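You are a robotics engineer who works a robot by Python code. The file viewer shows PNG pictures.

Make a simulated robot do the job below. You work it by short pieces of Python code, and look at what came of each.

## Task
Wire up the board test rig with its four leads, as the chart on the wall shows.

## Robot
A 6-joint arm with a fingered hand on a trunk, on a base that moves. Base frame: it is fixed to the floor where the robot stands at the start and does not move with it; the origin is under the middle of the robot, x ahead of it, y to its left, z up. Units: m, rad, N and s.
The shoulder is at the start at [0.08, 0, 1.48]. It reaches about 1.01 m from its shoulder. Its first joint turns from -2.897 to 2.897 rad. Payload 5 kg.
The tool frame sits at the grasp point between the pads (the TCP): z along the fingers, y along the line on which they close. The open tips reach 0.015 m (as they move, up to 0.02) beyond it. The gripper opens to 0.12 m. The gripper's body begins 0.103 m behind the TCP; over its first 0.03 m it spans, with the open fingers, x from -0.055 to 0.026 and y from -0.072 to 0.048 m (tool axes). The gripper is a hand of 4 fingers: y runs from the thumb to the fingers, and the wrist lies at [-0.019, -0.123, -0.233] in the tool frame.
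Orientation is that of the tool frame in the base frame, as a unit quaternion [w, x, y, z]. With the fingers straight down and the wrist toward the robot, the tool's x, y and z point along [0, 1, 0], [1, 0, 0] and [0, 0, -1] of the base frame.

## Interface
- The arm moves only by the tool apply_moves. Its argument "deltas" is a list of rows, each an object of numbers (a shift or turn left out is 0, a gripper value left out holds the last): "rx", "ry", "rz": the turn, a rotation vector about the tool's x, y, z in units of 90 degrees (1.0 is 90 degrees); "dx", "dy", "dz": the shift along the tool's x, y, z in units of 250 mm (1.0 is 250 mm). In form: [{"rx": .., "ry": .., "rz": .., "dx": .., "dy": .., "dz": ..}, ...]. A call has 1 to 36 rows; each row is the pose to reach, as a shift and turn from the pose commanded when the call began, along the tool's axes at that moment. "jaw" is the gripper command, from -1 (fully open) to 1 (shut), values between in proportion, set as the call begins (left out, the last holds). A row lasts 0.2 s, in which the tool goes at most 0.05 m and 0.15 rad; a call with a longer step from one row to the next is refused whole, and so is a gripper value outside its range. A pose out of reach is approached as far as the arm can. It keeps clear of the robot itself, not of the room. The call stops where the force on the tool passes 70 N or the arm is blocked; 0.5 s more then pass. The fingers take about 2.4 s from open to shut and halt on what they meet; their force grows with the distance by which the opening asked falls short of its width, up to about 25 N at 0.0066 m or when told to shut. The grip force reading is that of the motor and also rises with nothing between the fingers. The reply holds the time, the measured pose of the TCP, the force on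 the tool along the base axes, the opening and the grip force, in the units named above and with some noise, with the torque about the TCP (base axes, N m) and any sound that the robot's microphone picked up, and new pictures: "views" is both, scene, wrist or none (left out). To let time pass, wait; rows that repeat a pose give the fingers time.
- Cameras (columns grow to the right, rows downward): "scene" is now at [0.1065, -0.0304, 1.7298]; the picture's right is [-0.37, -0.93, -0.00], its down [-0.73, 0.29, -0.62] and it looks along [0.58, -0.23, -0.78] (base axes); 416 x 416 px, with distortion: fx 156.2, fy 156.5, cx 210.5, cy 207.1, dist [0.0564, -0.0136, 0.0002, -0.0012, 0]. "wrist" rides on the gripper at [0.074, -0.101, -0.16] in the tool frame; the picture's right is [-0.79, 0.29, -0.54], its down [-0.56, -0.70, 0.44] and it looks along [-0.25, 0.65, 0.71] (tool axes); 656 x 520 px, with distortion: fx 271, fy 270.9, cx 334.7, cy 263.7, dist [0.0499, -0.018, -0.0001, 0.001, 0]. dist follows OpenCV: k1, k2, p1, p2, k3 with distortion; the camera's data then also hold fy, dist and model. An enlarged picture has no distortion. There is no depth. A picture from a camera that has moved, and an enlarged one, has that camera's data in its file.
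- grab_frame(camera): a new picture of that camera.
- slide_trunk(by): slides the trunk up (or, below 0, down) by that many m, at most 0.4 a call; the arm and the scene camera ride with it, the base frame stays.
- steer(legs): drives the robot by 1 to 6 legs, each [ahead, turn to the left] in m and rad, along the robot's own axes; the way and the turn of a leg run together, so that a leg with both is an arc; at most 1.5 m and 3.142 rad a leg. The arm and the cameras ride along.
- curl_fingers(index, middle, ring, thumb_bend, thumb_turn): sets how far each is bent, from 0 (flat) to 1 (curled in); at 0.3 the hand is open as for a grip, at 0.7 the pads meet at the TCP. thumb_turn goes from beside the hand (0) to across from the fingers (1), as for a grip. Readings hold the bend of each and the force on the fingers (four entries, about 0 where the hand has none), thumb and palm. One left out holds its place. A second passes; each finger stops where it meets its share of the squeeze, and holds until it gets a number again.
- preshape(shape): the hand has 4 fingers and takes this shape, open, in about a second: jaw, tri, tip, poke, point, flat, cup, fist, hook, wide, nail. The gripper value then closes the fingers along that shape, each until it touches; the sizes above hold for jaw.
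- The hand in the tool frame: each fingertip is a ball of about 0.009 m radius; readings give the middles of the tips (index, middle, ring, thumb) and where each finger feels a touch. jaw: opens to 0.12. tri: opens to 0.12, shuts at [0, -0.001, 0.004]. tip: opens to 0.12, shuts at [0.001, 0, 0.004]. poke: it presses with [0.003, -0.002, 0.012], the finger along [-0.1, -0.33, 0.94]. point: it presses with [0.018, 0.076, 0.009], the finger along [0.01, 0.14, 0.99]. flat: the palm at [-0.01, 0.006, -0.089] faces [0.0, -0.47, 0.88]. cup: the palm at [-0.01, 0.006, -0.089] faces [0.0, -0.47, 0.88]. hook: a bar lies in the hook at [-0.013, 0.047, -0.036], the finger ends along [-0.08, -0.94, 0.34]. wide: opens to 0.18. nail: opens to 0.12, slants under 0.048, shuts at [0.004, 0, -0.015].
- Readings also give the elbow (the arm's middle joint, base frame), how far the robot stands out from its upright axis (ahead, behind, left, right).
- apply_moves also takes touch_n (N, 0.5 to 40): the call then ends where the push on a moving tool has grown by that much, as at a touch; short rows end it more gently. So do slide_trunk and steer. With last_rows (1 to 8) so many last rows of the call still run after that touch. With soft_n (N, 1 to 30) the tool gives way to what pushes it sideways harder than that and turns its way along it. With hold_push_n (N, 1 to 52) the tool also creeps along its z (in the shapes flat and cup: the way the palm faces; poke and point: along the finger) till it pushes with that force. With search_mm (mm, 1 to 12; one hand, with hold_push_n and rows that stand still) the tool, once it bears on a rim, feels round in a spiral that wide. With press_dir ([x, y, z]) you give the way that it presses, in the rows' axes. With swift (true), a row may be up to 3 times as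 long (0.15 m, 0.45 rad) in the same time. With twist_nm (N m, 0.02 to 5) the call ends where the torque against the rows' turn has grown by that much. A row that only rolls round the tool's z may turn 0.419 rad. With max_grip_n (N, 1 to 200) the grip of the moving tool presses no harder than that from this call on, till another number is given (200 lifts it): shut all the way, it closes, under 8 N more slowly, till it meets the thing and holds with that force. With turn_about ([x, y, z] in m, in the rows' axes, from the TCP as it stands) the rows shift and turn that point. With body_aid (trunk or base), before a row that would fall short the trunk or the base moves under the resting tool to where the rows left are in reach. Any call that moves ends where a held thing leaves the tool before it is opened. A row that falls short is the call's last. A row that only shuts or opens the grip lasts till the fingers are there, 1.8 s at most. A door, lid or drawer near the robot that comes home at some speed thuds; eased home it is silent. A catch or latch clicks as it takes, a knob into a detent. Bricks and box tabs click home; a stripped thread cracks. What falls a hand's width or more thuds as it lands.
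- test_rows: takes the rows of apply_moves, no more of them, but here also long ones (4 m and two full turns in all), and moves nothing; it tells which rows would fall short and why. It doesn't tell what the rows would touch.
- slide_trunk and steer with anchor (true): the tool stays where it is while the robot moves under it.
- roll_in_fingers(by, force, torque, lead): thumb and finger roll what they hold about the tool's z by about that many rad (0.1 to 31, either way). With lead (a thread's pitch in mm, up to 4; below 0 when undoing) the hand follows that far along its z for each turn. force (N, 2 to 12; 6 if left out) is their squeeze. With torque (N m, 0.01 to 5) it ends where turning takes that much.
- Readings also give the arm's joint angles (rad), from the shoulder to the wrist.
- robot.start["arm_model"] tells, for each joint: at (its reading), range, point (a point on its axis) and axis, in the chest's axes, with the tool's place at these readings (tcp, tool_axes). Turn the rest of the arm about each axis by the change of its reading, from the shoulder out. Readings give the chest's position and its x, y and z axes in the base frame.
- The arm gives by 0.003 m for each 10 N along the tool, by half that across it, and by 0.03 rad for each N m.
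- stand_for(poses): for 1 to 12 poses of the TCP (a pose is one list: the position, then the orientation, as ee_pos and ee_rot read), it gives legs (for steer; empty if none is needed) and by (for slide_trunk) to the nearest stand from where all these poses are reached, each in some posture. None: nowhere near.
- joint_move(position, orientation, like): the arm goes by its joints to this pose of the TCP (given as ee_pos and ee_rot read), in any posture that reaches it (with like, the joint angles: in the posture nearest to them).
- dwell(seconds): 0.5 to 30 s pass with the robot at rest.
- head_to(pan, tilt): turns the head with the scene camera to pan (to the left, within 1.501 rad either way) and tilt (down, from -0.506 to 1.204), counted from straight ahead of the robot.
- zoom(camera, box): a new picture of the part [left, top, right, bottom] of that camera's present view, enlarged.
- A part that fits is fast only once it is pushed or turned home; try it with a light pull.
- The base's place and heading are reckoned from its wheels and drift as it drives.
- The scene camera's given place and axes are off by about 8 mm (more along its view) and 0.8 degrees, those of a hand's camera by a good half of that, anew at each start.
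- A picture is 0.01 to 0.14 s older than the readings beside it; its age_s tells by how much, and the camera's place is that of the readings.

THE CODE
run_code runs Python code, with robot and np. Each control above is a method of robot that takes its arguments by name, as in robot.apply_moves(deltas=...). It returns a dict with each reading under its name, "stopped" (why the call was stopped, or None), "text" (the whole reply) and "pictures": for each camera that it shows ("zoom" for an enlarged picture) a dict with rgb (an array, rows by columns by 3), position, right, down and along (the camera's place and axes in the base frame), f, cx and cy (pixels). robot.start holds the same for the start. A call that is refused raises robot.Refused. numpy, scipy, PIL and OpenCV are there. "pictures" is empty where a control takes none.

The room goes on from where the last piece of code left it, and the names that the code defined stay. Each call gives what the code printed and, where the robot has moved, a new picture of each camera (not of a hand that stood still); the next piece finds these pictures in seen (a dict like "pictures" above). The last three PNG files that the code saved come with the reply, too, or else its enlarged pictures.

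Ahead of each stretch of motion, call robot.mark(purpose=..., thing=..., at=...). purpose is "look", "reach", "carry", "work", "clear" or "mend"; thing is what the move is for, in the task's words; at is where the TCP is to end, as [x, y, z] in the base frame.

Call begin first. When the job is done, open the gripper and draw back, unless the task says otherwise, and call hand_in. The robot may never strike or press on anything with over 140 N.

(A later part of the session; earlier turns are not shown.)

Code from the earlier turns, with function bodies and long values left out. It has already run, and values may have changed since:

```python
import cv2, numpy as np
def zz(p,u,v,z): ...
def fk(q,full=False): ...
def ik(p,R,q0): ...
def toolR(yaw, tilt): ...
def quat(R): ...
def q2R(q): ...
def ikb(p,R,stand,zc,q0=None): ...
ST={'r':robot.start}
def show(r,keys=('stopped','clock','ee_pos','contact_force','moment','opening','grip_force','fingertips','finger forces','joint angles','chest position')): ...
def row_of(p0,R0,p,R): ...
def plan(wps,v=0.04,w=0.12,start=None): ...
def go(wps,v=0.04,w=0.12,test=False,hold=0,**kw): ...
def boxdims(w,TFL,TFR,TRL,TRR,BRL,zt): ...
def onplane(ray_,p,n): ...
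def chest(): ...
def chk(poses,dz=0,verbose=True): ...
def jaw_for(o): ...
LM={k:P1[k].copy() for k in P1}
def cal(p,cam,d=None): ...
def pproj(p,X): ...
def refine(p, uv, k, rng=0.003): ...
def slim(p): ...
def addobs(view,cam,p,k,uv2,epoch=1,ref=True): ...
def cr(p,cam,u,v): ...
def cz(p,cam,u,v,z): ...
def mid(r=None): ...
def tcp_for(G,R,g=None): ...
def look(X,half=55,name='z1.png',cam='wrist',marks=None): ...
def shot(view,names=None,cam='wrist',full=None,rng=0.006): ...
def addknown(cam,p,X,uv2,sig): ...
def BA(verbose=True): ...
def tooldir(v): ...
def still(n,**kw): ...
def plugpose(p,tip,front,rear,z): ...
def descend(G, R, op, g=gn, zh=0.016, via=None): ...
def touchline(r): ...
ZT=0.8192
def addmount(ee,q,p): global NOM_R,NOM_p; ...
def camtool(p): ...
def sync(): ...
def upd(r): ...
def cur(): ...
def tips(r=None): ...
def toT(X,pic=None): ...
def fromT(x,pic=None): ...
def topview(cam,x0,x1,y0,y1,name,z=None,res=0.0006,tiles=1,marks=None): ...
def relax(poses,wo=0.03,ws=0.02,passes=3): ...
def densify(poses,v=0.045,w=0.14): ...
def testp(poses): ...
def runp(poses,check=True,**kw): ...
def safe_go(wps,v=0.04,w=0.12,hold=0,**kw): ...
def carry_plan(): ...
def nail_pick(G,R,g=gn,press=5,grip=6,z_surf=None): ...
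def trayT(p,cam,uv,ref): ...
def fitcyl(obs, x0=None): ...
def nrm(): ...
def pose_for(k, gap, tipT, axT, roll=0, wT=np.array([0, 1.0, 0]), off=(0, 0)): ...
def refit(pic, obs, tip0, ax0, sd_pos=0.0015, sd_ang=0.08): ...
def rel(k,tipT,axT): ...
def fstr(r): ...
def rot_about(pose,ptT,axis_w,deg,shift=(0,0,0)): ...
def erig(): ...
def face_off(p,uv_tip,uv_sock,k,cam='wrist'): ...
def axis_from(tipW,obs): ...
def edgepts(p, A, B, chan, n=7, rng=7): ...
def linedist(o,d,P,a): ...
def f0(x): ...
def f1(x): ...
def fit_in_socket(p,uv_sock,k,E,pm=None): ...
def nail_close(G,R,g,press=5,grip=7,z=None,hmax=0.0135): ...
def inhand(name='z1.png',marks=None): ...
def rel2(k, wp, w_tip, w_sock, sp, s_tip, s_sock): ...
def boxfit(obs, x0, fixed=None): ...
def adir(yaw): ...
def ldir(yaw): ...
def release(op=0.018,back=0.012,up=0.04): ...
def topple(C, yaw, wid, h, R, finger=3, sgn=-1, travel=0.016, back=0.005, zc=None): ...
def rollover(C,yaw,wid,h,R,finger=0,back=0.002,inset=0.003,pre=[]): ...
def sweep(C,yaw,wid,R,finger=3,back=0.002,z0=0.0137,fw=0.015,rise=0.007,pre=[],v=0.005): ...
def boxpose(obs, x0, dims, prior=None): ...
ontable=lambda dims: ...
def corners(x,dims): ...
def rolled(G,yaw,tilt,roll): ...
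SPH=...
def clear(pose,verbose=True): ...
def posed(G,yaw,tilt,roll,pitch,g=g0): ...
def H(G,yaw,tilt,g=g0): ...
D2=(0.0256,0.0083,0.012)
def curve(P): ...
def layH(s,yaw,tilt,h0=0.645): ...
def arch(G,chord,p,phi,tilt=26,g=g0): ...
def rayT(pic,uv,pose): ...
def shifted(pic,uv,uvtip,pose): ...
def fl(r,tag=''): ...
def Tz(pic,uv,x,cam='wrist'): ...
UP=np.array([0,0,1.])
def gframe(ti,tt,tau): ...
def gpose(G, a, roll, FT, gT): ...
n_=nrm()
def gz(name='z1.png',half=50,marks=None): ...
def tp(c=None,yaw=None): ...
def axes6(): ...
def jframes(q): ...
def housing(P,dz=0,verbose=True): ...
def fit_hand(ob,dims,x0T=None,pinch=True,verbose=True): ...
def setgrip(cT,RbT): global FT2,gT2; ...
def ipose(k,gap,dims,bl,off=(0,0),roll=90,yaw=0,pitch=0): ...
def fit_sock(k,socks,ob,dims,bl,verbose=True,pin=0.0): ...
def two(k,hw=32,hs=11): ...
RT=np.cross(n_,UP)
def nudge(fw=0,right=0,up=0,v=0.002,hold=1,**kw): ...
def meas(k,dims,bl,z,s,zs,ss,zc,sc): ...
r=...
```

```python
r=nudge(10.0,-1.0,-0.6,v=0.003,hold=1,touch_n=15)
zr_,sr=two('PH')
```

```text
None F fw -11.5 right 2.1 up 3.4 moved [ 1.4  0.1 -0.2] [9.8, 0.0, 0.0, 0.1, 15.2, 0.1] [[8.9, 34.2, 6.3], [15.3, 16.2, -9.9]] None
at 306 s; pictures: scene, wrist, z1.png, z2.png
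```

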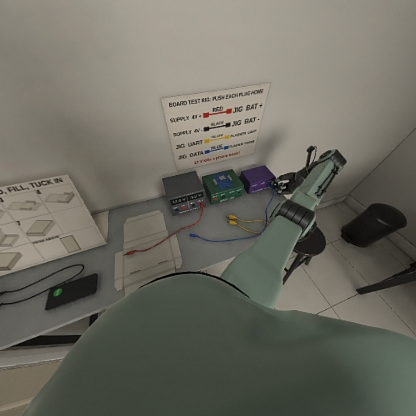

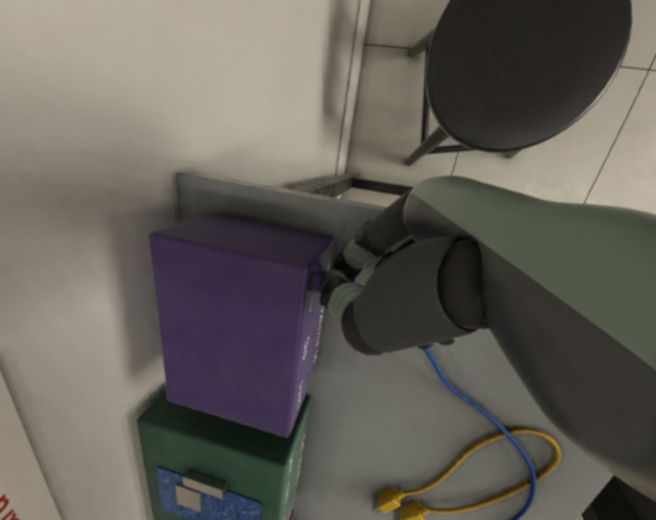

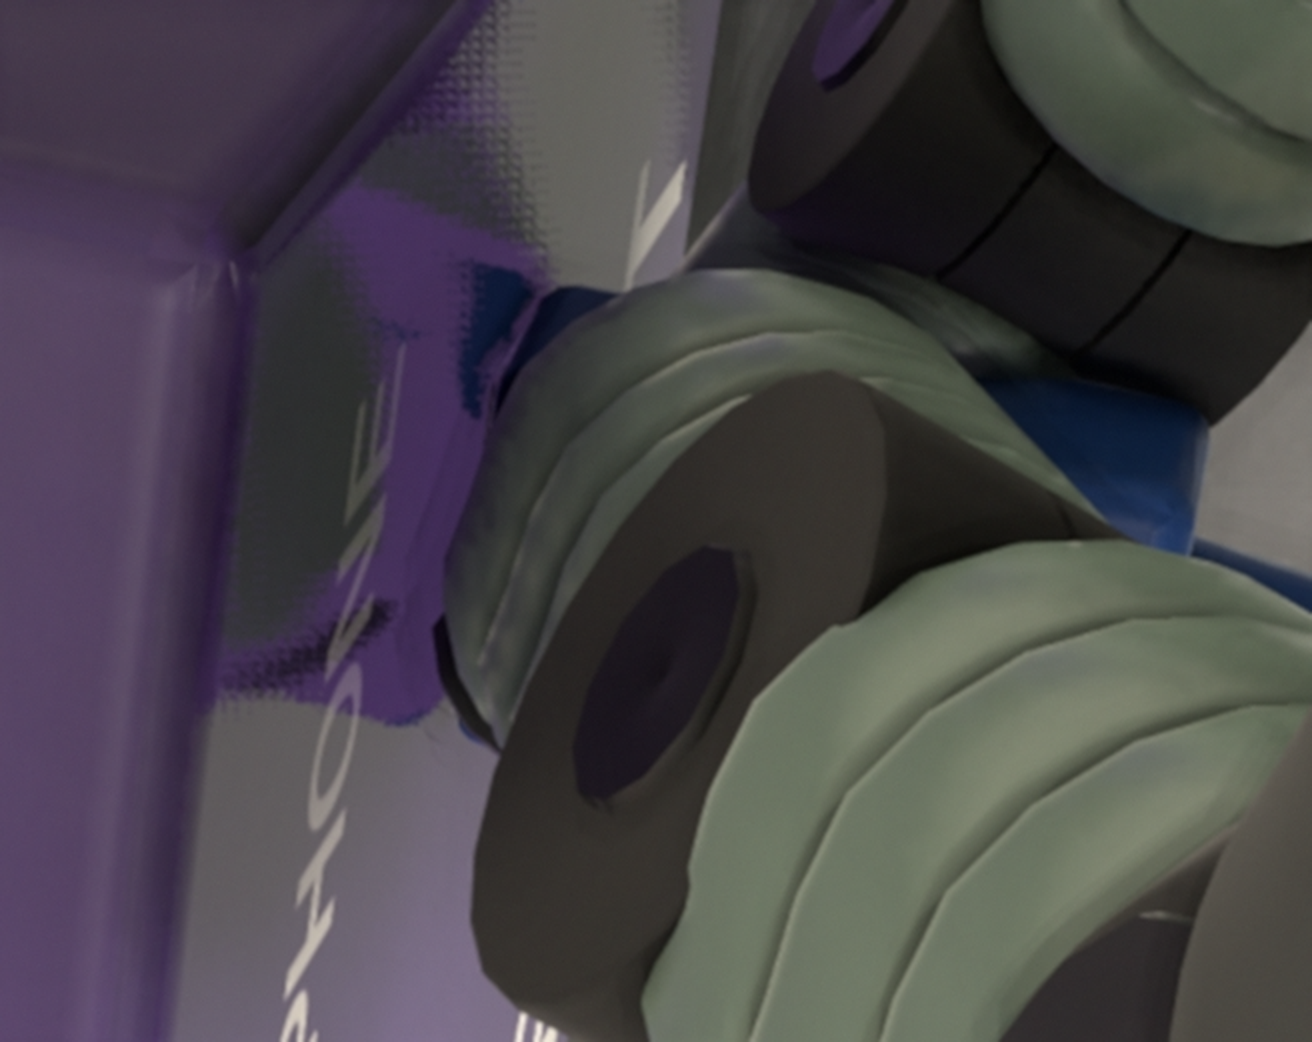

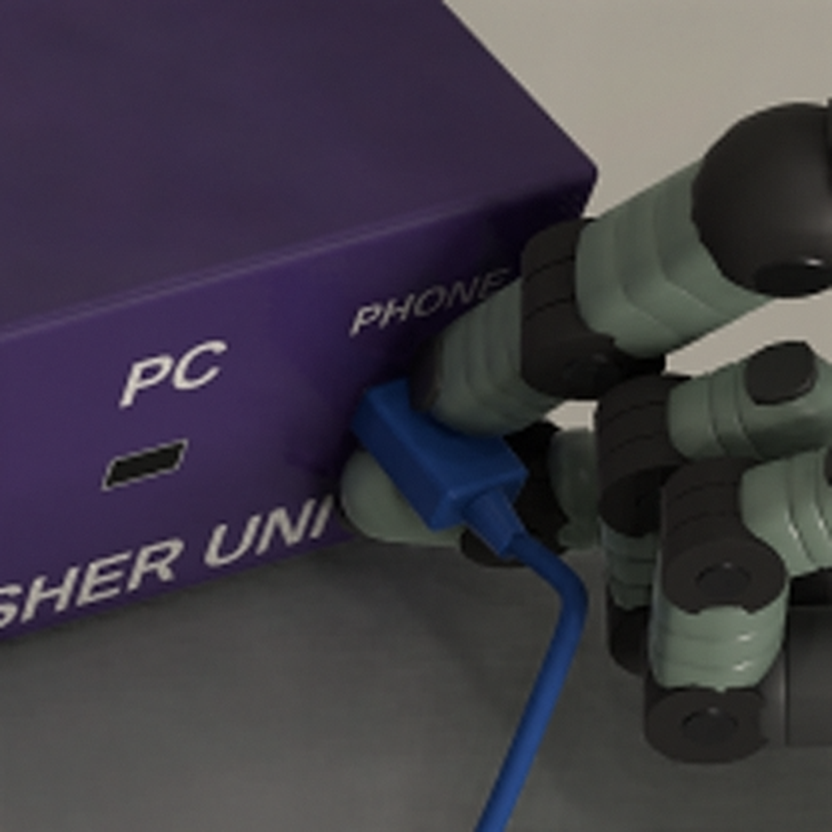

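```python
p,R=cur()
Pout=(p+RT*0.022-n_*0.030+UP*0.001,R)
robot.mark(purpose='clear',thing='blue wide plug in FLASHER PHONE',at=list(map(float,Pout[0])))
r=nudge(-7.0,0.8,1.0,v=0.004,hold=0)
r=robot.curl_fingers(index=0.49,thumb_bend=0.75); fl(r,'open'); print(r['contact_force'],r.get('touch'))
p,R=cur(); Pout=(p+RT*0.022-n_*0.022,R)
pc=plan([Pout],v=0.012); chk(pc); print(testp(pc))
zr_,sr=two('PH')
```

```text
None F fw -3.2 right 0.8 up 1.2 moved [-1.6 -0.8 -0.9] [9.3, 0.1, 0.1, 0.0, 13.9, 0.0] [[9.1, 34.5, 6.6], [17.6, 16.9, -9.9]] None
open fingers [0.49, 0.93, 0.95, 0.62, 0.96] 0.0323 [[9.3, 39.3, 7.1], [-12.3, -4.1, -56.1], [-33.0, -8.3, -65.5], [12.3, -8.1, 1.1]] [0.0, 0.1, 0.0, 0.0, 6.5, 0.0] 3.3
[-6.4, 2.0, 2.1] [None, None, None, [0.019, -0.0099, 0.0133]]
n 4 worst 0.0 min [ 1.1   1.12  0.48  0.55 -1.81  1.01] max [ 1.14  1.18  0.6   0.56 -1.77  1.07] end [ 1.14  1.18  0.48  0.55 -1.77  1.01]
every row is in reach
at 308 s; pictures: scene, wrist, z1.png, z2.png
```

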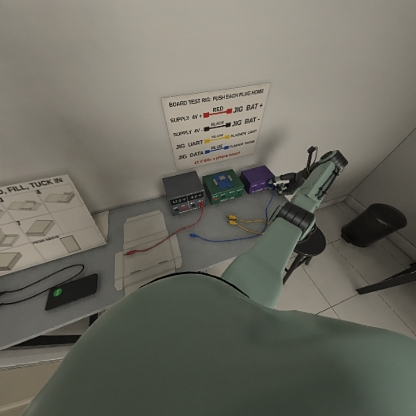

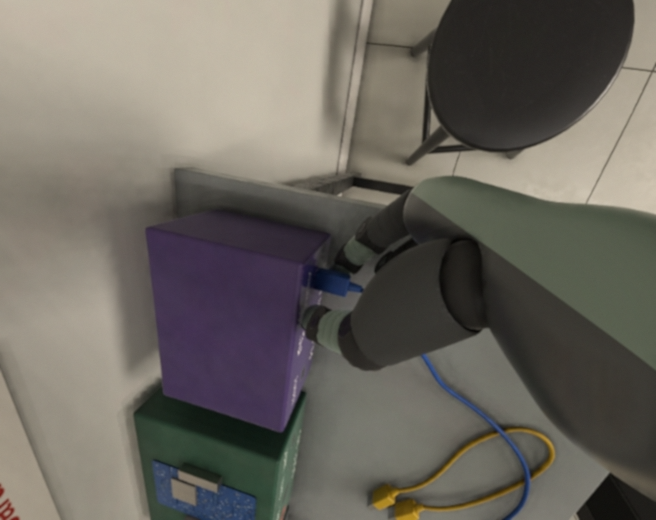

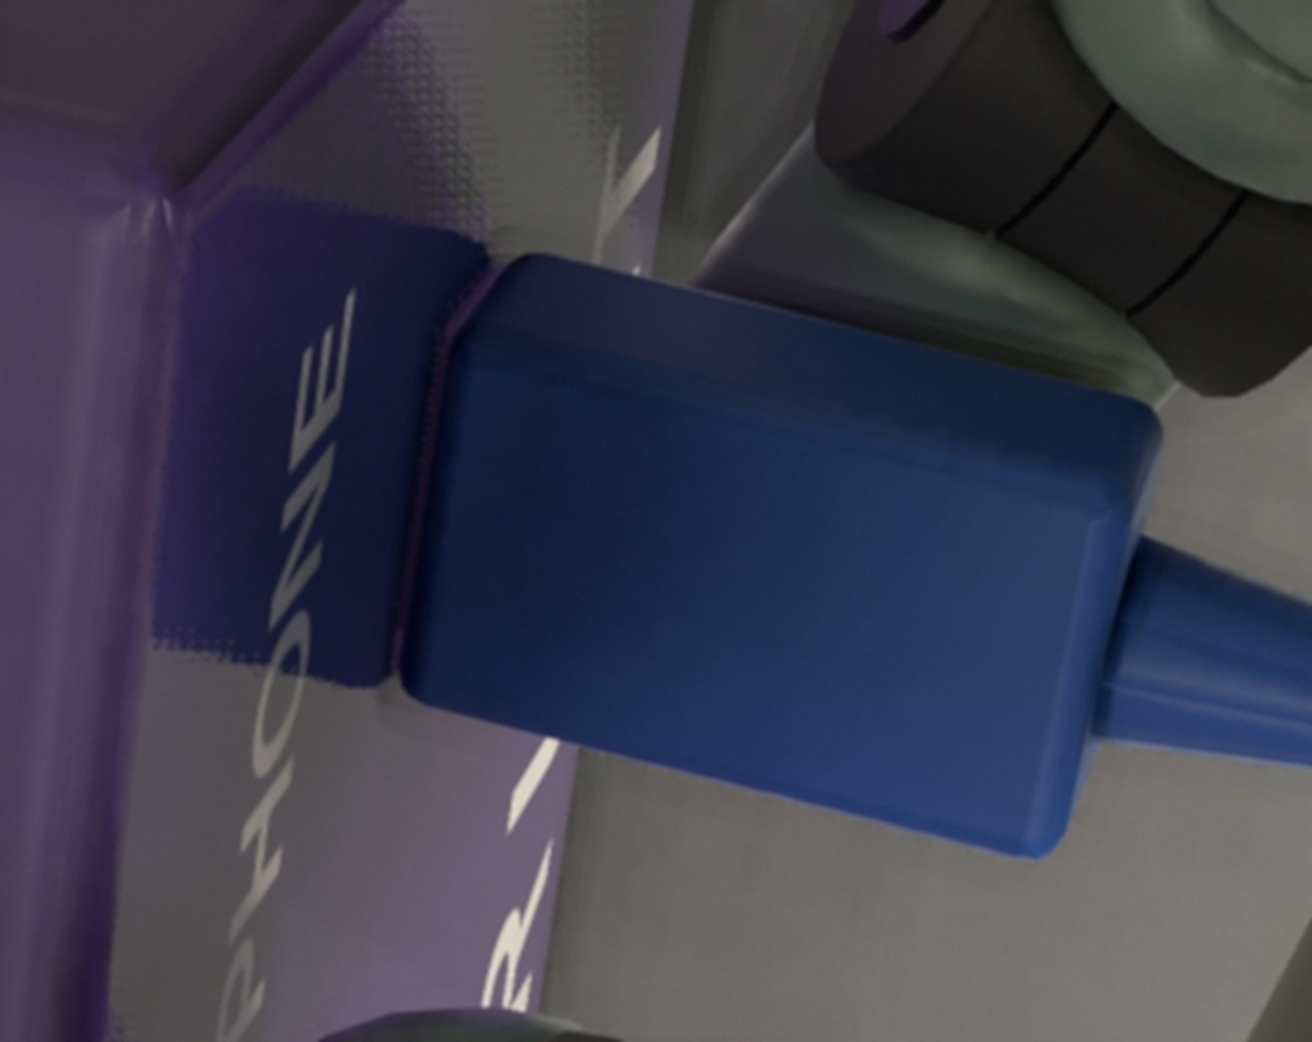

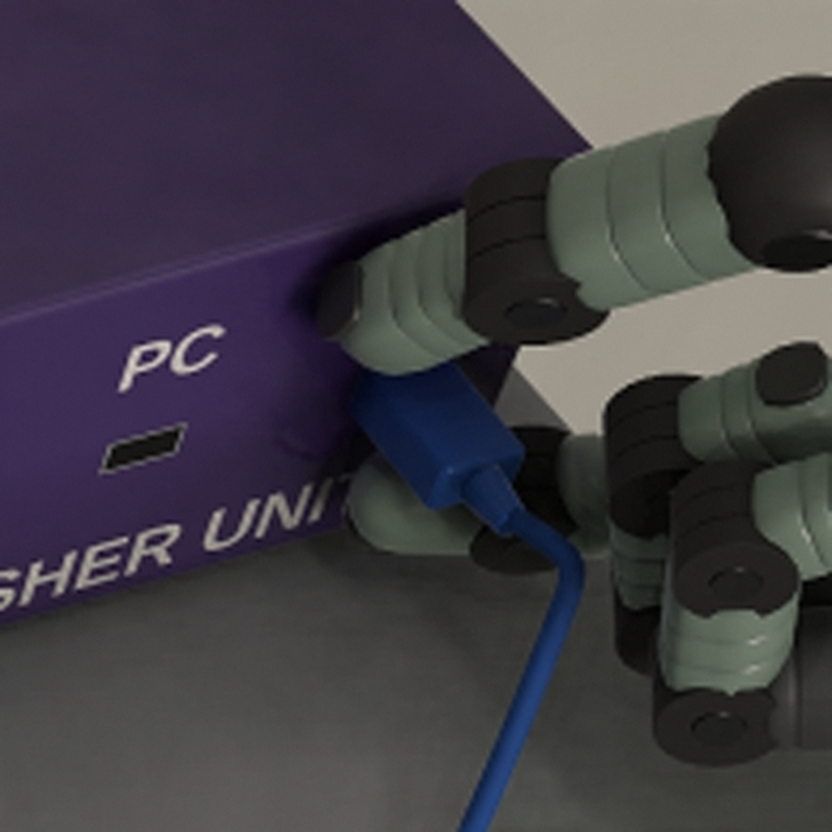

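```python
p,R=cur()
Pout=(p+RT*0.028-n_*0.030+UP*0.002,R)
pc=plan([(p-n_*0.010+RT*0.004,R),Pout],v=0.012); chk(pc)
r=runp(pc); fl(r,'out'); print(r['contact_force'],r.get('touch'))
topview('scene',0.50,0.90,-1.0,-0.36,'a_top.png')
sb=look(np.array([0.70,-0.445,ZT+0.006]),11,'z1.png','scene')
sy=look(np.array([0.70,-0.655,ZT+0.006]),12,'z2.png','scene')
```

```text
n 5 worst 0.0 min [ 1.11  1.1   0.44  0.55 -1.83  0.99] max [ 1.15  1.19  0.63  0.56 -1.77  1.08] end [ 1.15  1.19  0.44  0.55 -1.77  0.99]
out fingers [0.49, 0.93, 0.95, 0.75, 0.93] 0.0323 [[8.0, 39.9, 4.8], [-12.3, -4.1, -56.1], [-33.0, -8.3, -65.5], [18.5, -4.2, -0.5]] [0.0, 0.0, 0.0, 0.1, 0.0, 0.0] 0.1
[-0.6, 0.3, -0.7] None
at 309 s; pictures: scene, wrist, a_top.png, z1.png, z2.png
```

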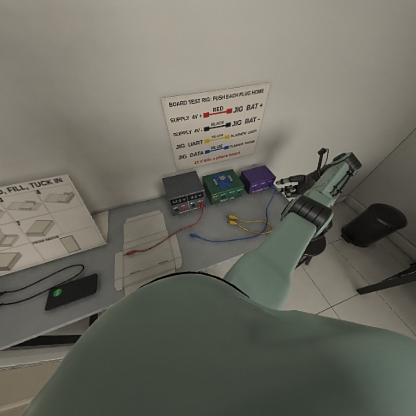

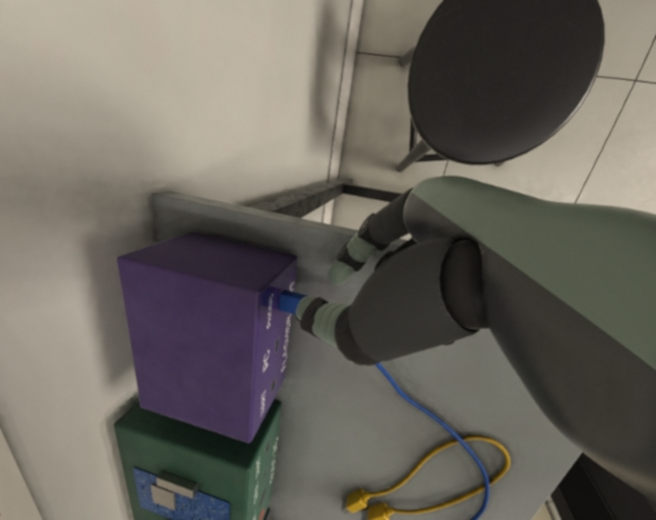

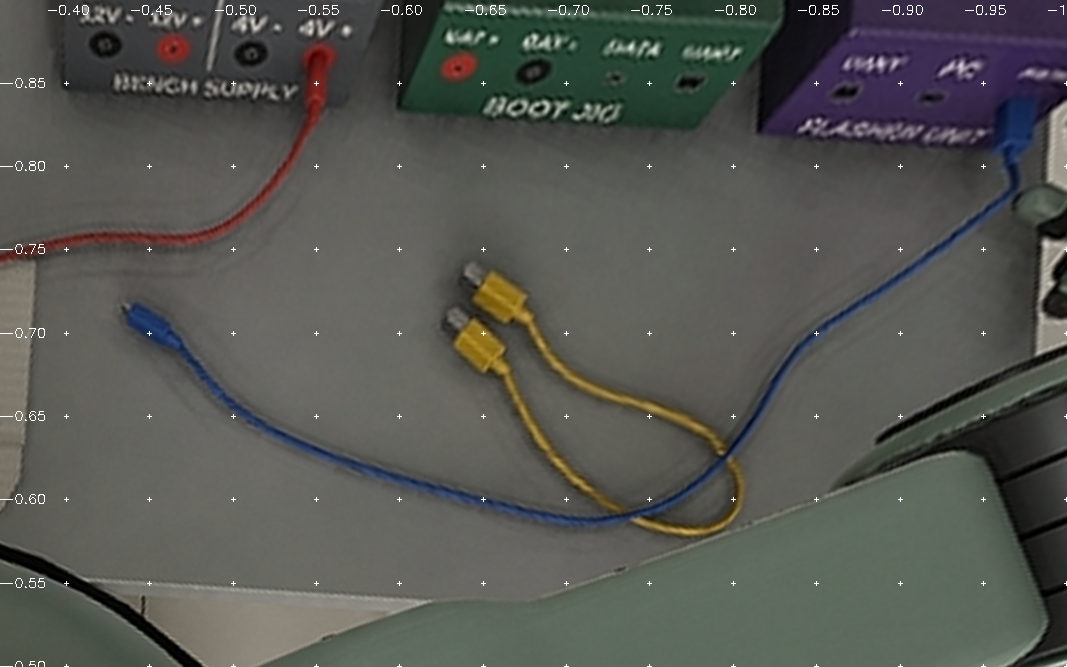

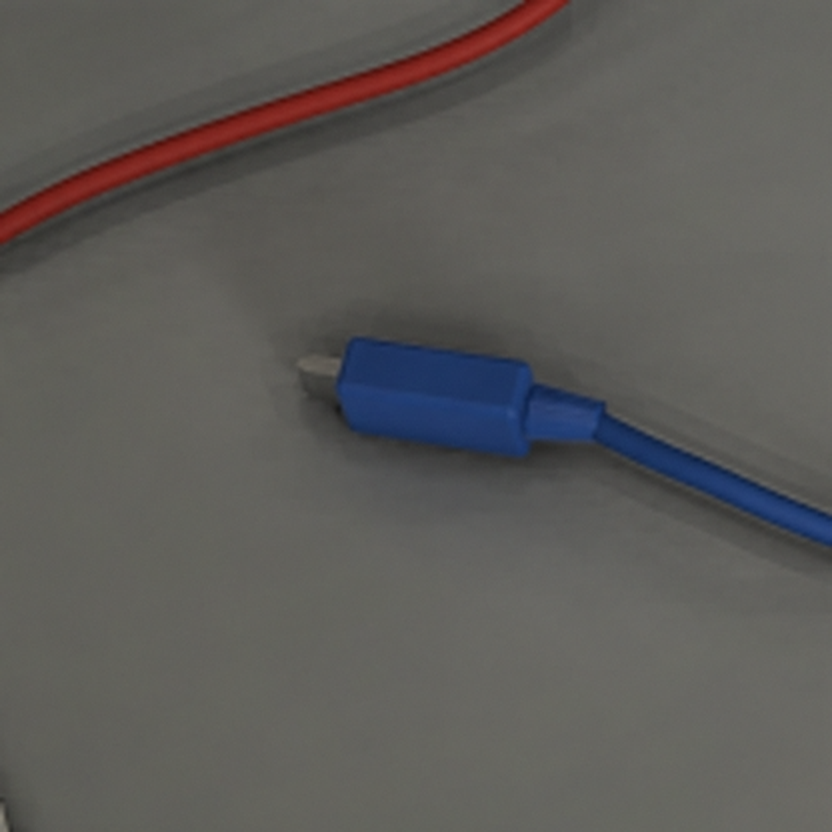

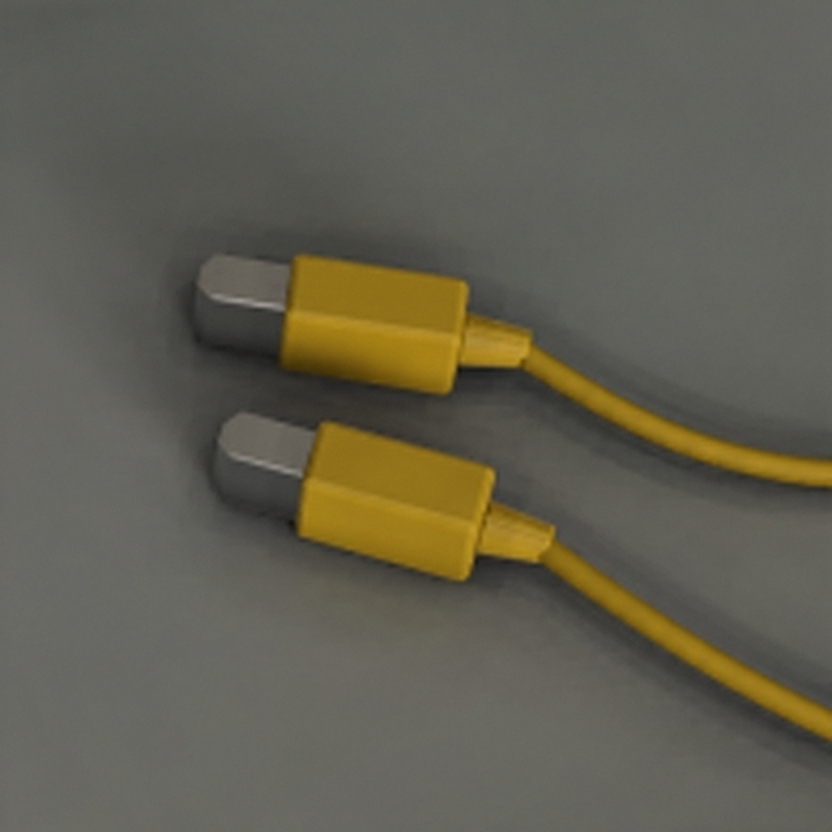

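```python
DY=(0.026,0.011,0.014)
obb=[(sb,'scene',(351,336),(1,-1,1)),(sb,'scene',(335,384),(1,1,1)),(sb,'scene',(346,431),(1,1,-1)),(sb,'scene',(532,362),(-1,-1,1)),(sb,'scene',(521,410),(-1,1,1)),(sb,'scene',(526,458),(-1,1,-1))]
xb2,_=boxpose(obb,np.array([0.705,-0.45,ZT+0.006,1.0,0,0]),D2,ontable(D2))
oby1=[(sy,'scene',(293,253),(1,-1,1)),(sy,'scene',(284,310),(1,1,1)),(sy,'scene',(281,369),(1,1,-1)),(sy,'scene',(470,281),(-1,-1,1)),(sy,'scene',(461,337),(-1,1,1)),(sy,'scene',(451,396),(-1,1,-1))]
xy1,_=boxpose(oby1,np.array([0.717,-0.656,ZT+0.007,0.94,0,0]),DY,ontable(DY))
oby2=[(sy,'scene',(320,420),(1,-1,1)),(sy,'scene',(301,480),(1,1,1)),(sy,'scene',(298,539),(1,1,-1)),(sy,'scene',(497,468),(-1,-1,1)),(sy,'scene',(479,526),(-1,1,1)),(sy,'scene',(467,584),(-1,1,-1))]
xy2,_=boxpose(oby2,np.array([0.686,-0.645,ZT+0.007,0.94,0,0]),DY,ontable(DY))
FT,gT=gframe(np.array([0.0080,0.0340,0.0050]),np.array([0.0105,0.0105,-0.0047]),28)
st_,zc_=chest(); print(st_,zc_)
def qof(P,zc,q0=None):
    best=None
    for s0 in ([0.3,0.1,0,1.3,-1.0,-1.2,1.6],[0.2,0.0,0,1.2,-0.3,-0.6,0.5],[0.0,-0.1,0,1.3,-1.6,-0.8,2.0]):
        q,e=ikb(P[0],P[1],st_,zc,np.array(s0 if q0 is None else q0,float))
        if best is None or e<best[1]-1e-5: best=(q,e)
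        if e<1e-4 or q0 is not None: break
    return best
for nm,xy in (('b2',xb2[:2]),('y2',xy2[:2]),('y1',xy1[:2]),('A',(0.70,-0.53)),('B',(0.70,-0.58)),('C',(0.75,-0.70))):
    for hd in (55,35,15,0):
        P=gpose([xy[0],xy[1],ZT+0.012],adir(hd),2,FT,gT)
        print(nm,hd,end=' | ')
        for zc in (1.40,1.55):
            q,e=qof(P,zc); print(np.delete(q,2).round(2),round(e,4),end=' | ')
        print((P[0]+P[1]@np.array(SPH['wrist'][0])).round(3))
su=look((LM['DATA']+LM['UART'])/2,12,'z1.png','scene')
sf=look(LM['FU'],10,'z2.png','scene')
```

```text
centre [ 0.7012 -0.449 ] z-ZT 6.4 yaw,pitch,roll [56.8 -0.8  3.9] rms 0.19
centre [ 0.716 -0.656] z-ZT 7.8 yaw,pitch,roll [53.8 -2.2  3.7] rms 0.18
centre [ 0.6874 -0.644 ] z-ZT 7.9 yaw,pitch,roll [46.6 -2.7  3.6] rms 0.22
(0.2616, -0.3609, -0.04) 1.2061
b2 55 | [ 0.44 -0.61  2.03  0.58 -0.38 -0.09] 0.0 | [ 0.44 -0.45  1.47 -1.19  0.22  1.63] 0.0 | [ 0.457 -0.423  0.957]
b2 35 | [-0.2  -0.58  2.02 -1.06 -0.8   1.84] 0.0 | [-0.2  -0.42  1.46 -1.49 -0.67  2.42] 0.0 | [ 0.48  -0.341  0.957]
b2 15 | [-0.49 -0.41  1.94 -1.12 -1.4   2.09] 0.0 | [-0.49 -0.28  1.37 -1.22 -1.23  2.5 ] 0.0 | [ 0.53  -0.272  0.957]
b2 0 | [-0.54 -0.26  1.83 -1.11 -1.69  2.19] 0.0 | [-0.54 -0.13  1.24 -1.1  -1.49  2.59] 0.0 | [ 0.582 -0.234  0.957]
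y2 55 | [ 1.15 -0.26  1.82  1.03 -1.01 -0.71] 0.0 | [ 1.15 -0.13  1.24 -1.79  0.84  1.9 ] 0.0 | [ 0.443 -0.618  0.957]
y2 35 | [ 0.91 -0.4   1.93  0.65 -0.52 -0.18] 0.0 | [ 0.91 -0.27  1.36 -1.57  0.31  1.97] 0.0 | [ 0.466 -0.536  0.957]
y2 15 | [ 0.49 -0.43  1.94 -0.75 -0.57  1.41] 0.0 | [ 0.49 -0.29  1.38 -1.55 -0.37  2.3 ] 0.0 | [ 0.516 -0.467  0.957]
y2 0 | [ 0.24 -0.35  1.89 -1.04 -0.99  1.84] 0.0 | [ 0.24 -0.22  1.32 -1.36 -0.83  2.36] 0.0 | [ 0.568 -0.429  0.957]
y1 55 | [ 1.08 -0.2   1.78  1.   -0.95 -0.65] 0.0 | [ 1.08 -0.07  1.19 -1.77  0.77  1.92] 0.0 | [ 0.471 -0.63   0.957]
y1 35 | [ 0.84 -0.34  1.89  0.53 -0.51 -0.04] 0.0 | [ 0.84 -0.21  1.31 -1.59  0.25  2.02] 0.0 | [ 0.495 -0.548  0.957]
y1 15 | [ 0.48 -0.35  1.9  -0.74 -0.6   1.4 ] 0.0 | [ 0.48 -0.22  1.32 -1.51 -0.39  2.25] 0.0 | [ 0.545 -0.479  0.957]
y1 0 | [ 0.25 -0.27  1.84 -1.02 -0.99  1.81] 0.0 | [ 0.25 -0.15  1.26 -1.36 -0.82  2.34] 0.0 | [ 0.597 -0.441  0.957]
A 55 | [ 0.85 -0.48  1.98  0.95 -0.72 -0.58] 0.0 | [ 0.85 -0.34  1.41 -1.64  0.56  1.9 ] 0.0 | [ 0.455 -0.504  0.957]
A 35 | [ 0.36 -0.56  2.01 -0.49 -0.39  1.1 ] 0.0 | [ 0.36 -0.41  1.45 -1.91 -0.19  2.55] 0.0 | [ 0.479 -0.422  0.957]
A 15 | [-0.1  -0.47  1.97 -1.08 -1.04  1.92] 0.0 | [-0.1  -0.32  1.4  -1.36 -0.89  2.41] 0.0 | [ 0.529 -0.353  0.957]
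A 0 | [-0.24 -0.33  1.88 -1.11 -1.42  2.07] 0.0 | [-0.24 -0.2   1.31 -1.21 -1.25  2.49] 0.0 | [ 0.581 -0.315  0.957]
B 55 | [ 0.99 -0.38  1.92  0.99 -0.86 -0.64] 0.0 | [ 0.99 -0.25  1.35 -1.73  0.69  1.91] 0.0 | [ 0.455 -0.554  0.957]
B 35 | [ 0.63 -0.5   1.98  0.16 -0.38  0.37] 0.0 | [ 0.63 -0.35  1.42 -0.88  0.08  1.4 ] 0.0 | [ 0.479 -0.472  0.957]
B 15 | [ 0.17 -0.46  1.96 -1.   -0.81  1.75] 0.0 | [ 0.17 -0.32  1.39 -1.45 -0.66  2.35] 0.0 | [ 0.529 -0.403  0.957]
B 0 | [-0.04 -0.34  1.89 -1.1  -1.24  1.98] 0.0 | [-0.04 -0.21  1.31 -1.28 -1.07  2.43] 0.0 | [ 0.581 -0.365  0.957]
C 55 | [ 1.05 -0.07  1.65  0.98 -0.93 -0.63] 0.0 | [ 1.05  0.07  1.02 -1.74  0.74  1.9 ] 0.0 | [ 0.505 -0.674  0.957]
C 35 | [ 0.84 -0.2   1.78  0.51 -0.53 -0.03] 0.0 | [ 0.84 -0.08  1.19 -1.62  0.25  2.05] 0.0 | [ 0.529 -0.592  0.957]
C 15 | [ 0.55 -0.23  1.8  -0.62 -0.57  1.26] 0.0 | [ 0.55 -0.1   1.21 -1.5  -0.32  2.21] 0.0 | [ 0.579 -0.523  0.957]
C 0 | [ 0.36 -0.16  1.74 -0.97 -0.91  1.72] 0.0 | [ 0.36 -0.03  1.14 -1.39 -0.73  2.32] 0.0 | [ 0.631 -0.485  0.957]
at 309 s; pictures: z1.png, z2.png
```

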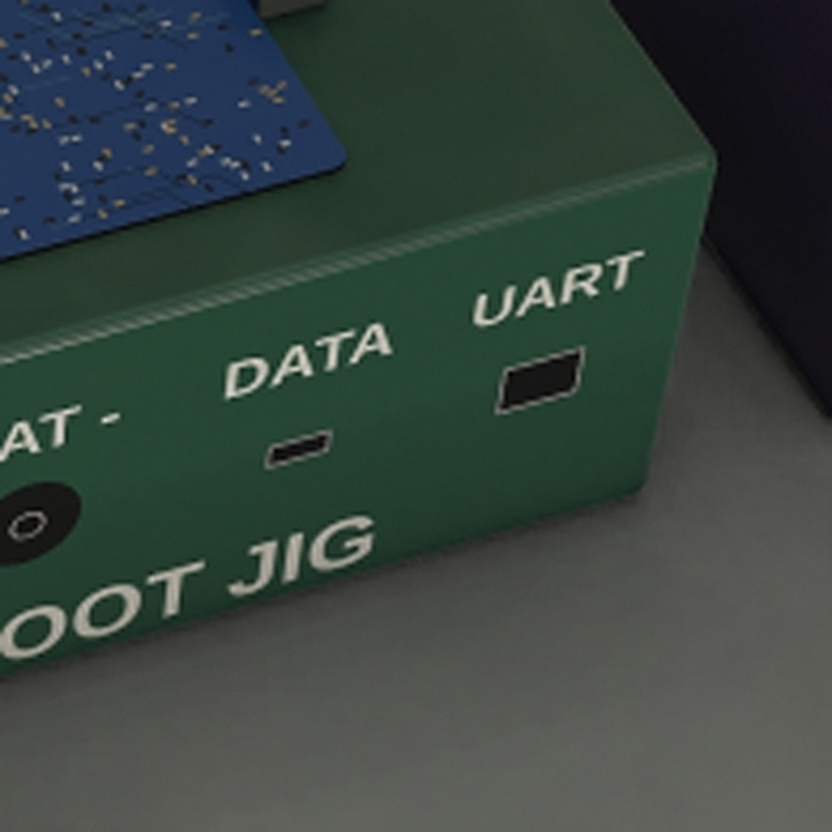

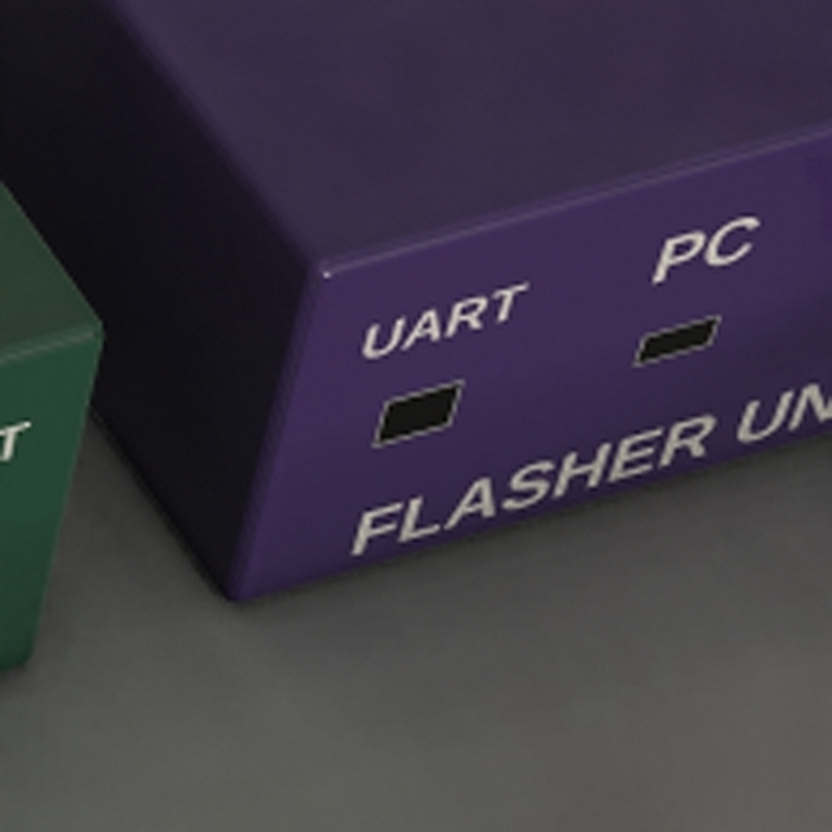

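```python
def onface(pic,cam,uv,k):
    c,d=cr(pic,cam,*uv); t=((LM[k]-c)@n_)/(d@n_); e=c+d*t-LM[k]; return np.array([e@RT,e[2]])*1e3
print('UART',[onface(su,'scene',u,'UART').round(1).tolist() for u in [(505,371),(585,347),(576,390),(497,414)]])
print('DATA',[onface(su,'scene',u,'DATA').round(1).tolist() for u in [(270,449),(332,430),(327,450),(265,468)]])
print('FU',[onface(sf,'scene',u,'FU').round(1).tolist() for u in [(386,403),(465,379),(451,423),(373,447)]])
Pb=gpose([xb2[0],xb2[1],ZT+0.012],adir(56),2,FT,gT)
Py=gpose([xy2[0],xy2[1],ZT+0.012],adir(47),2,FT,gT)
def pq(P): return list(map(float,P[0]))+list(map(float,quat(P[1])))
print(quat(cur()[1]), ST['r']['ee_rot'])
for nm,P in (('b2',[Pb]),('y2',[Py]),('b2+DATA',[Pb,ipose('DATA',-0.008,D2,0.0063)])):
    r_=robot.stand_for(poses=[pq(x) for x in P]); print(nm,r_['text'])
for back in (0.10,0.14,0.18):
    s2=(st_[0]-back*np.cos(st_[2]),st_[1]-back*np.sin(st_[2]),st_[2])
    for zc in (1.36,1.44,1.52):
        print(back,zc,end=' ')
        for P,q0 in ((Pb,[0.3,-0.1,0,1.5,0.6,-0.5,-0.1]),(Py,[1,-0.1,0,1.5,0.9,-0.8,-0.5]),(ipose('DATA',-0.012,D2,0.0063),[0.9,0.6,0,1,0.5,-1.6,1.1]),(ipose('UART',-0.018,DY,0.013),[0.9,0.6,0,1,0.5,-1.6,1.1])):
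            q,e=ikb(P[0],P[1],s2,zc,np.array(q0,float)); print(np.delete(q,2).round(2),round(e,3),end=' ')
        print()
```

```text
UART [[-6.5, 4.9], [7.5, 5.3], [7.4, -4.6], [-6.5, -5.0]]
DATA [[-4.8, 2.1], [5.8, 2.5], [5.5, -2.0], [-5.2, -2.2]]
FU [[-6.9, 5.2], [7.4, 5.6], [7.3, -4.4], [-7.0, -4.9]]
[np.float64(-0.5003297986136876), np.float64(0.8099305590837224), np.float64(-0.1883029568529703), np.float64(0.24129769688487313)] [-0.5, 0.81, -0.188, 0.241]
b2 legs: [[0.0, -0.785], [-0.1061, 0.0], [0.0, 0.785]]
by: 0.0
y2 legs: []
by: 0.0
b2+DATA legs: [[0.0, 0.785], [-0.2121, 0.0], [0.0, -0.785]]
by: 0.0
0.1 1.36 [ 0.27 -0.38  2.03  0.12 -0.54  0.42] 0.0 [ 0.79 -0.18  1.88  0.61 -0.72 -0.14] 0.0 [ 0.76  0.62  1.13  0.55 -1.66  1.37] 0.0 [ 0.81  0.71  0.96  0.55 -1.62  1.29] 0.0 
0.1 1.44 [ 0.27 -0.36  1.78  0.2  -0.31  0.33] 0.0 [ 0.79 -0.16  1.62  0.83 -0.54 -0.4 ] 0.0 [ 0.76  0.64  0.87  0.56 -1.45  1.24] 0.0 [ 0.81  0.77  0.62  0.57 -1.38  1.14] 0.0 
0.1 1.52 [ 0.27 -0.28  1.47  0.69 -0.1  -0.17] 0.0 [ 0.79 -0.09  1.31  1.24 -0.41 -0.87] 0.0 [ 0.76  0.84  0.21 -2.51  1.07 -2.16] 0.004 [ 0.8   0.86  0.21  0.62 -1.07  0.97] 0.022 
0.14 1.36 [ 0.23 -0.29  1.97  0.05 -0.56  0.5 ] 0.0 [ 0.7  -0.11  1.81  0.51 -0.67 -0.02] 0.0 [ 0.72  0.72  0.95  0.55 -1.57  1.37] 0.0 [ 0.77  0.83  0.74  0.55 -1.51  1.27] 0.0 
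0.14 1.44 [ 0.23 -0.26  1.71  0.08 -0.33  0.46] 0.0 [ 0.7  -0.09  1.56  0.72 -0.48 -0.27] 0.0 [ 0.72  0.78  0.6   0.57 -1.32  1.21] 0.0 [ 0.76  0.97  0.21 -2.54  1.17 -2.08] 0.007 
0.14 1.52 [ 0.23 -0.19  1.4   0.28 -0.1   0.26] 0.0 [ 0.7  -0.02  1.23  1.21 -0.33 -0.8 ] 0.0 [ 0.71  0.86  0.21 -2.52  1.02 -2.1 ] 0.023 [ 0.75  0.88  0.21 -2.53  1.02 -2.11] 0.041 
0.18 1.36 [ 0.2  -0.19  1.88  0.   -0.58  0.55] 0.0 [ 0.63 -0.03  1.73  0.42 -0.64  0.08] 0.0 [ 0.68  0.85  0.7   0.55 -1.45  1.34] 0.0 [ 0.73  1.09  0.21 -2.56  1.25 -1.98] 0.001 
0.18 1.44 [ 0.2  -0.17  1.63  0.   -0.34  0.55] 0.0 [ 0.63 -0.01  1.47  0.63 -0.43 -0.15] 0.0 [ 0.67  0.97  0.21 -2.54  1.12 -2.  ] 0.01 [ 0.72  0.99  0.21 -2.55  1.11 -2.02] 0.028 
0.18 1.52 [ 0.2  -0.1   1.32  0.   -0.1   0.55] 0.0 [ 0.63  0.06  1.14  1.2  -0.27 -0.76] 0.0 [ 0.66  0.88  0.21 -2.53  0.97 -2.04] 0.044 [ 0.71  0.89  0.21 -2.54  0.97 -2.05] 0.061
at 309 s; pictures: scene, wrist
```

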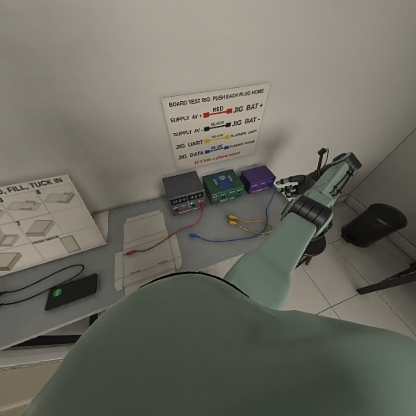

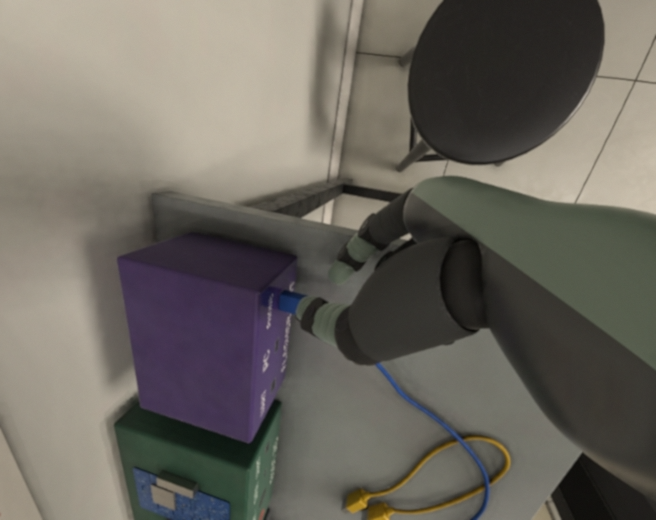

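```python
robot.mark(purpose='reach',thing='blue lead, small plug',at=list(map(float,Pb[0])))
r=robot.slide_trunk(by=0.15); fl(r,'up'); print(r['stopped'],r['ee_pos'],r['chest position'])
r=robot.steer(legs=[[-0.165,0.0]]); fl(r,'back'); print(r['stopped'],r['ee_pos'],r['chest position'],r['robot x, y, heading'])
print(cur()[0],chest())
s1=look((LM['B+']+LM['UART'])/2,20,'z1.png','scene',[LM[k] for k in ('B+','B-','DATA','UART')])
sb=look(np.array([0.70,-0.449,ZT+0.006]),10,'z2.png','scene')
s2=look(LM['4-'],20,'z3.png','scene',[LM[k] for k in ('4-','4+')])
```

```text
up fingers [0.49, 0.93, 0.95, 0.75, 0.93] 0.0324 [[8.1, 41.4, 4.6], [-12.3, -4.1, -56.1], [-33.0, -8.3, -65.5], [18.5, -4.2, -0.5]] [0.0, 0.0, 0.0, 0.0, 0.0, 0.0] 0.0
None [0.7575, -0.9413, 1.0288] [0.2618, -0.3602, 1.3527]
back fingers [0.49, 0.93, 0.95, 0.75, 0.93] 0.0324 [[8.1, 41.4, 4.6], [-12.3, -4.1, -56.1], [-33.0, -8.3, -65.5], [18.5, -4.2, -0.5]] [0.1, 0.0, 0.0, 0.1, 0.0, 0.1] 0.0
None [0.5933, -0.9325, 1.027] [0.0968, -0.3545, 1.3517] [0.0923, -0.3523, -0.033]
[ 0.5937 -0.9326  1.028 ] ((0.0968, -0.3545, -0.033), 1.3517)
at 313 s; pictures: scene, wrist, z1.png, z2.png, z3.png
```

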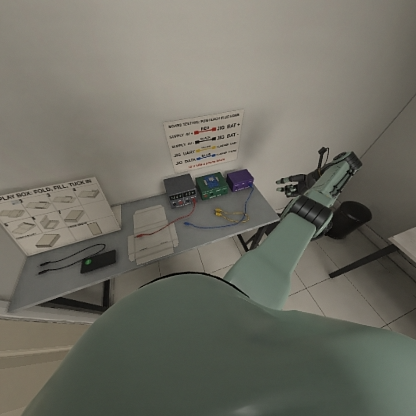

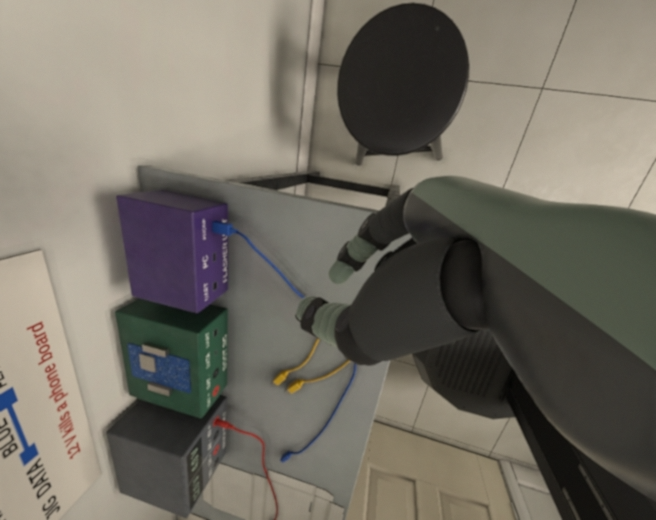

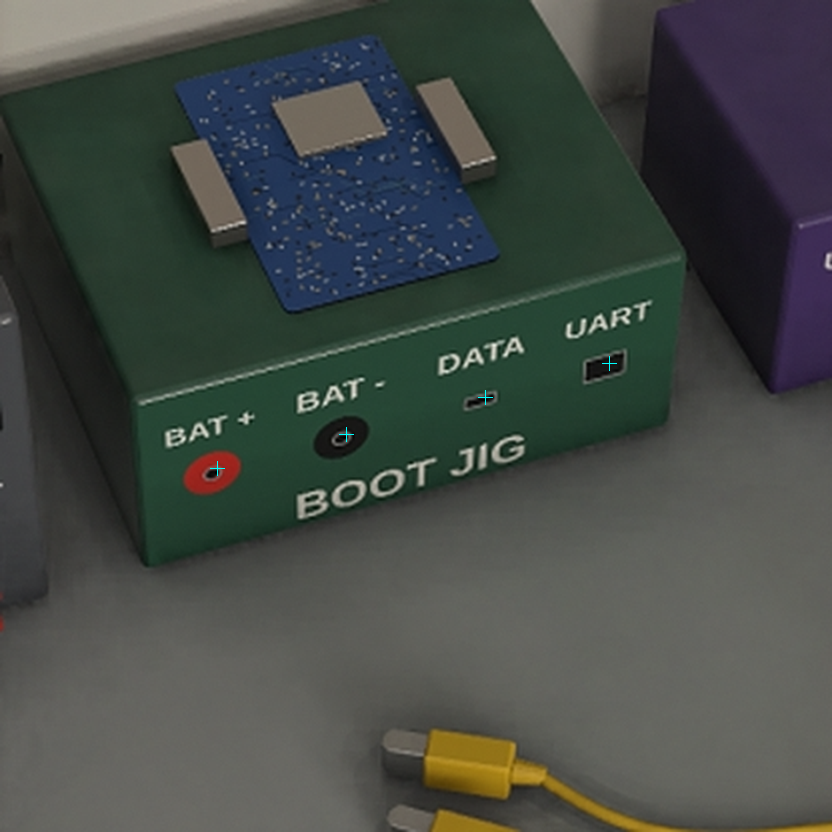

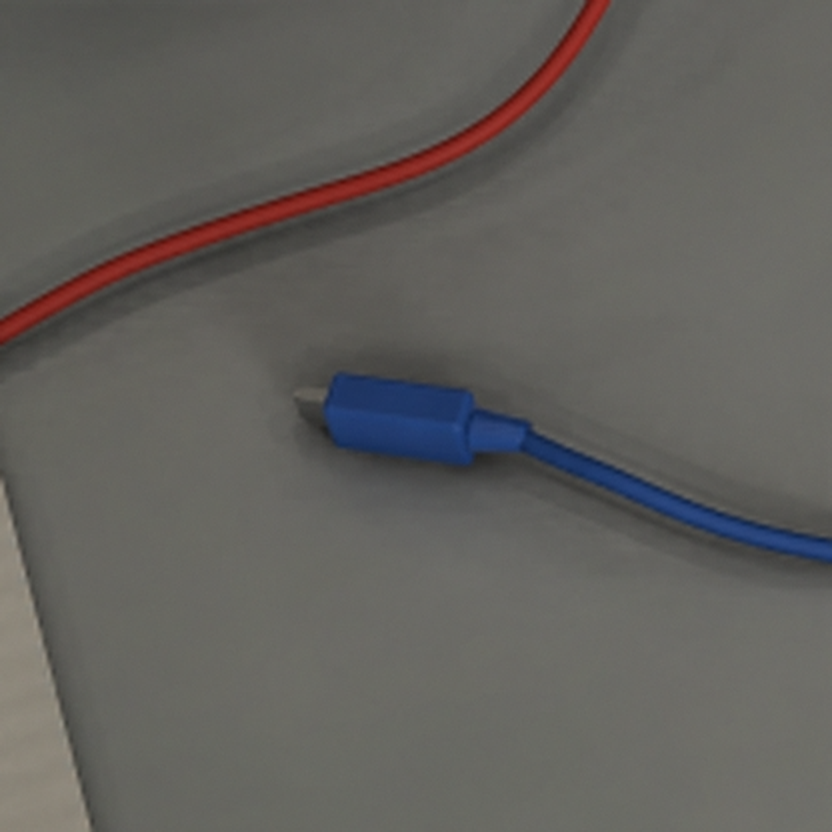

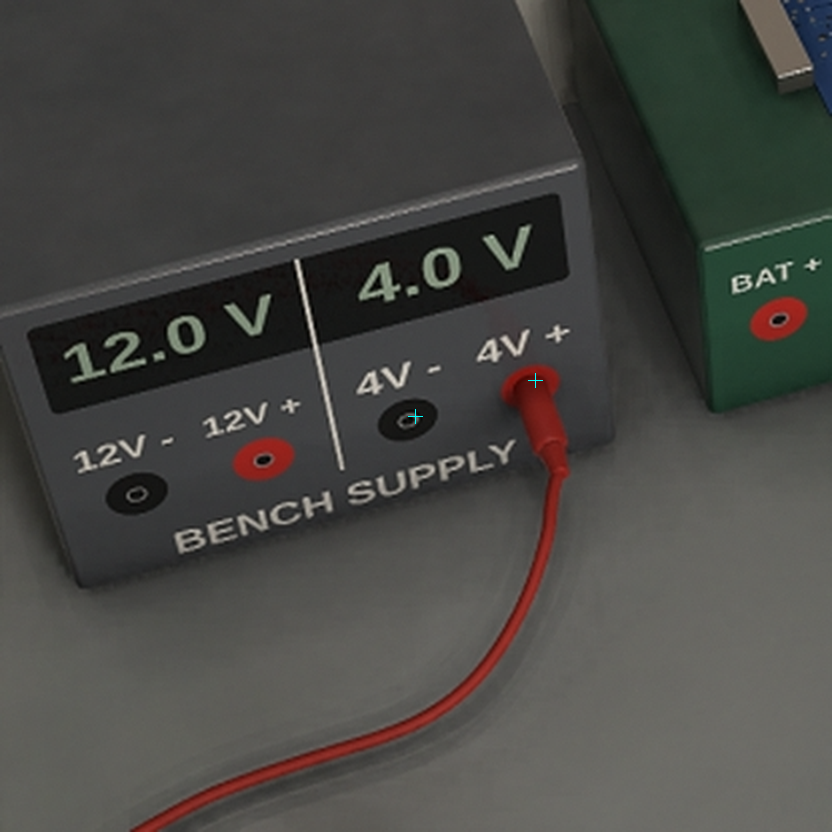

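```python
w1_=look((LM['DATA']+LM['UART'])/2+np.array([-0.04,0.01,-0.01]),62,'z1.png','wrist',[LM[k] for k in ('B+','B-','DATA','UART')])
w2_=look(np.array([0.70,-0.449,ZT+0.006]),25,'z2.png','wrist')
```

```text
at 313 s; pictures: z1.png, z2.png
```

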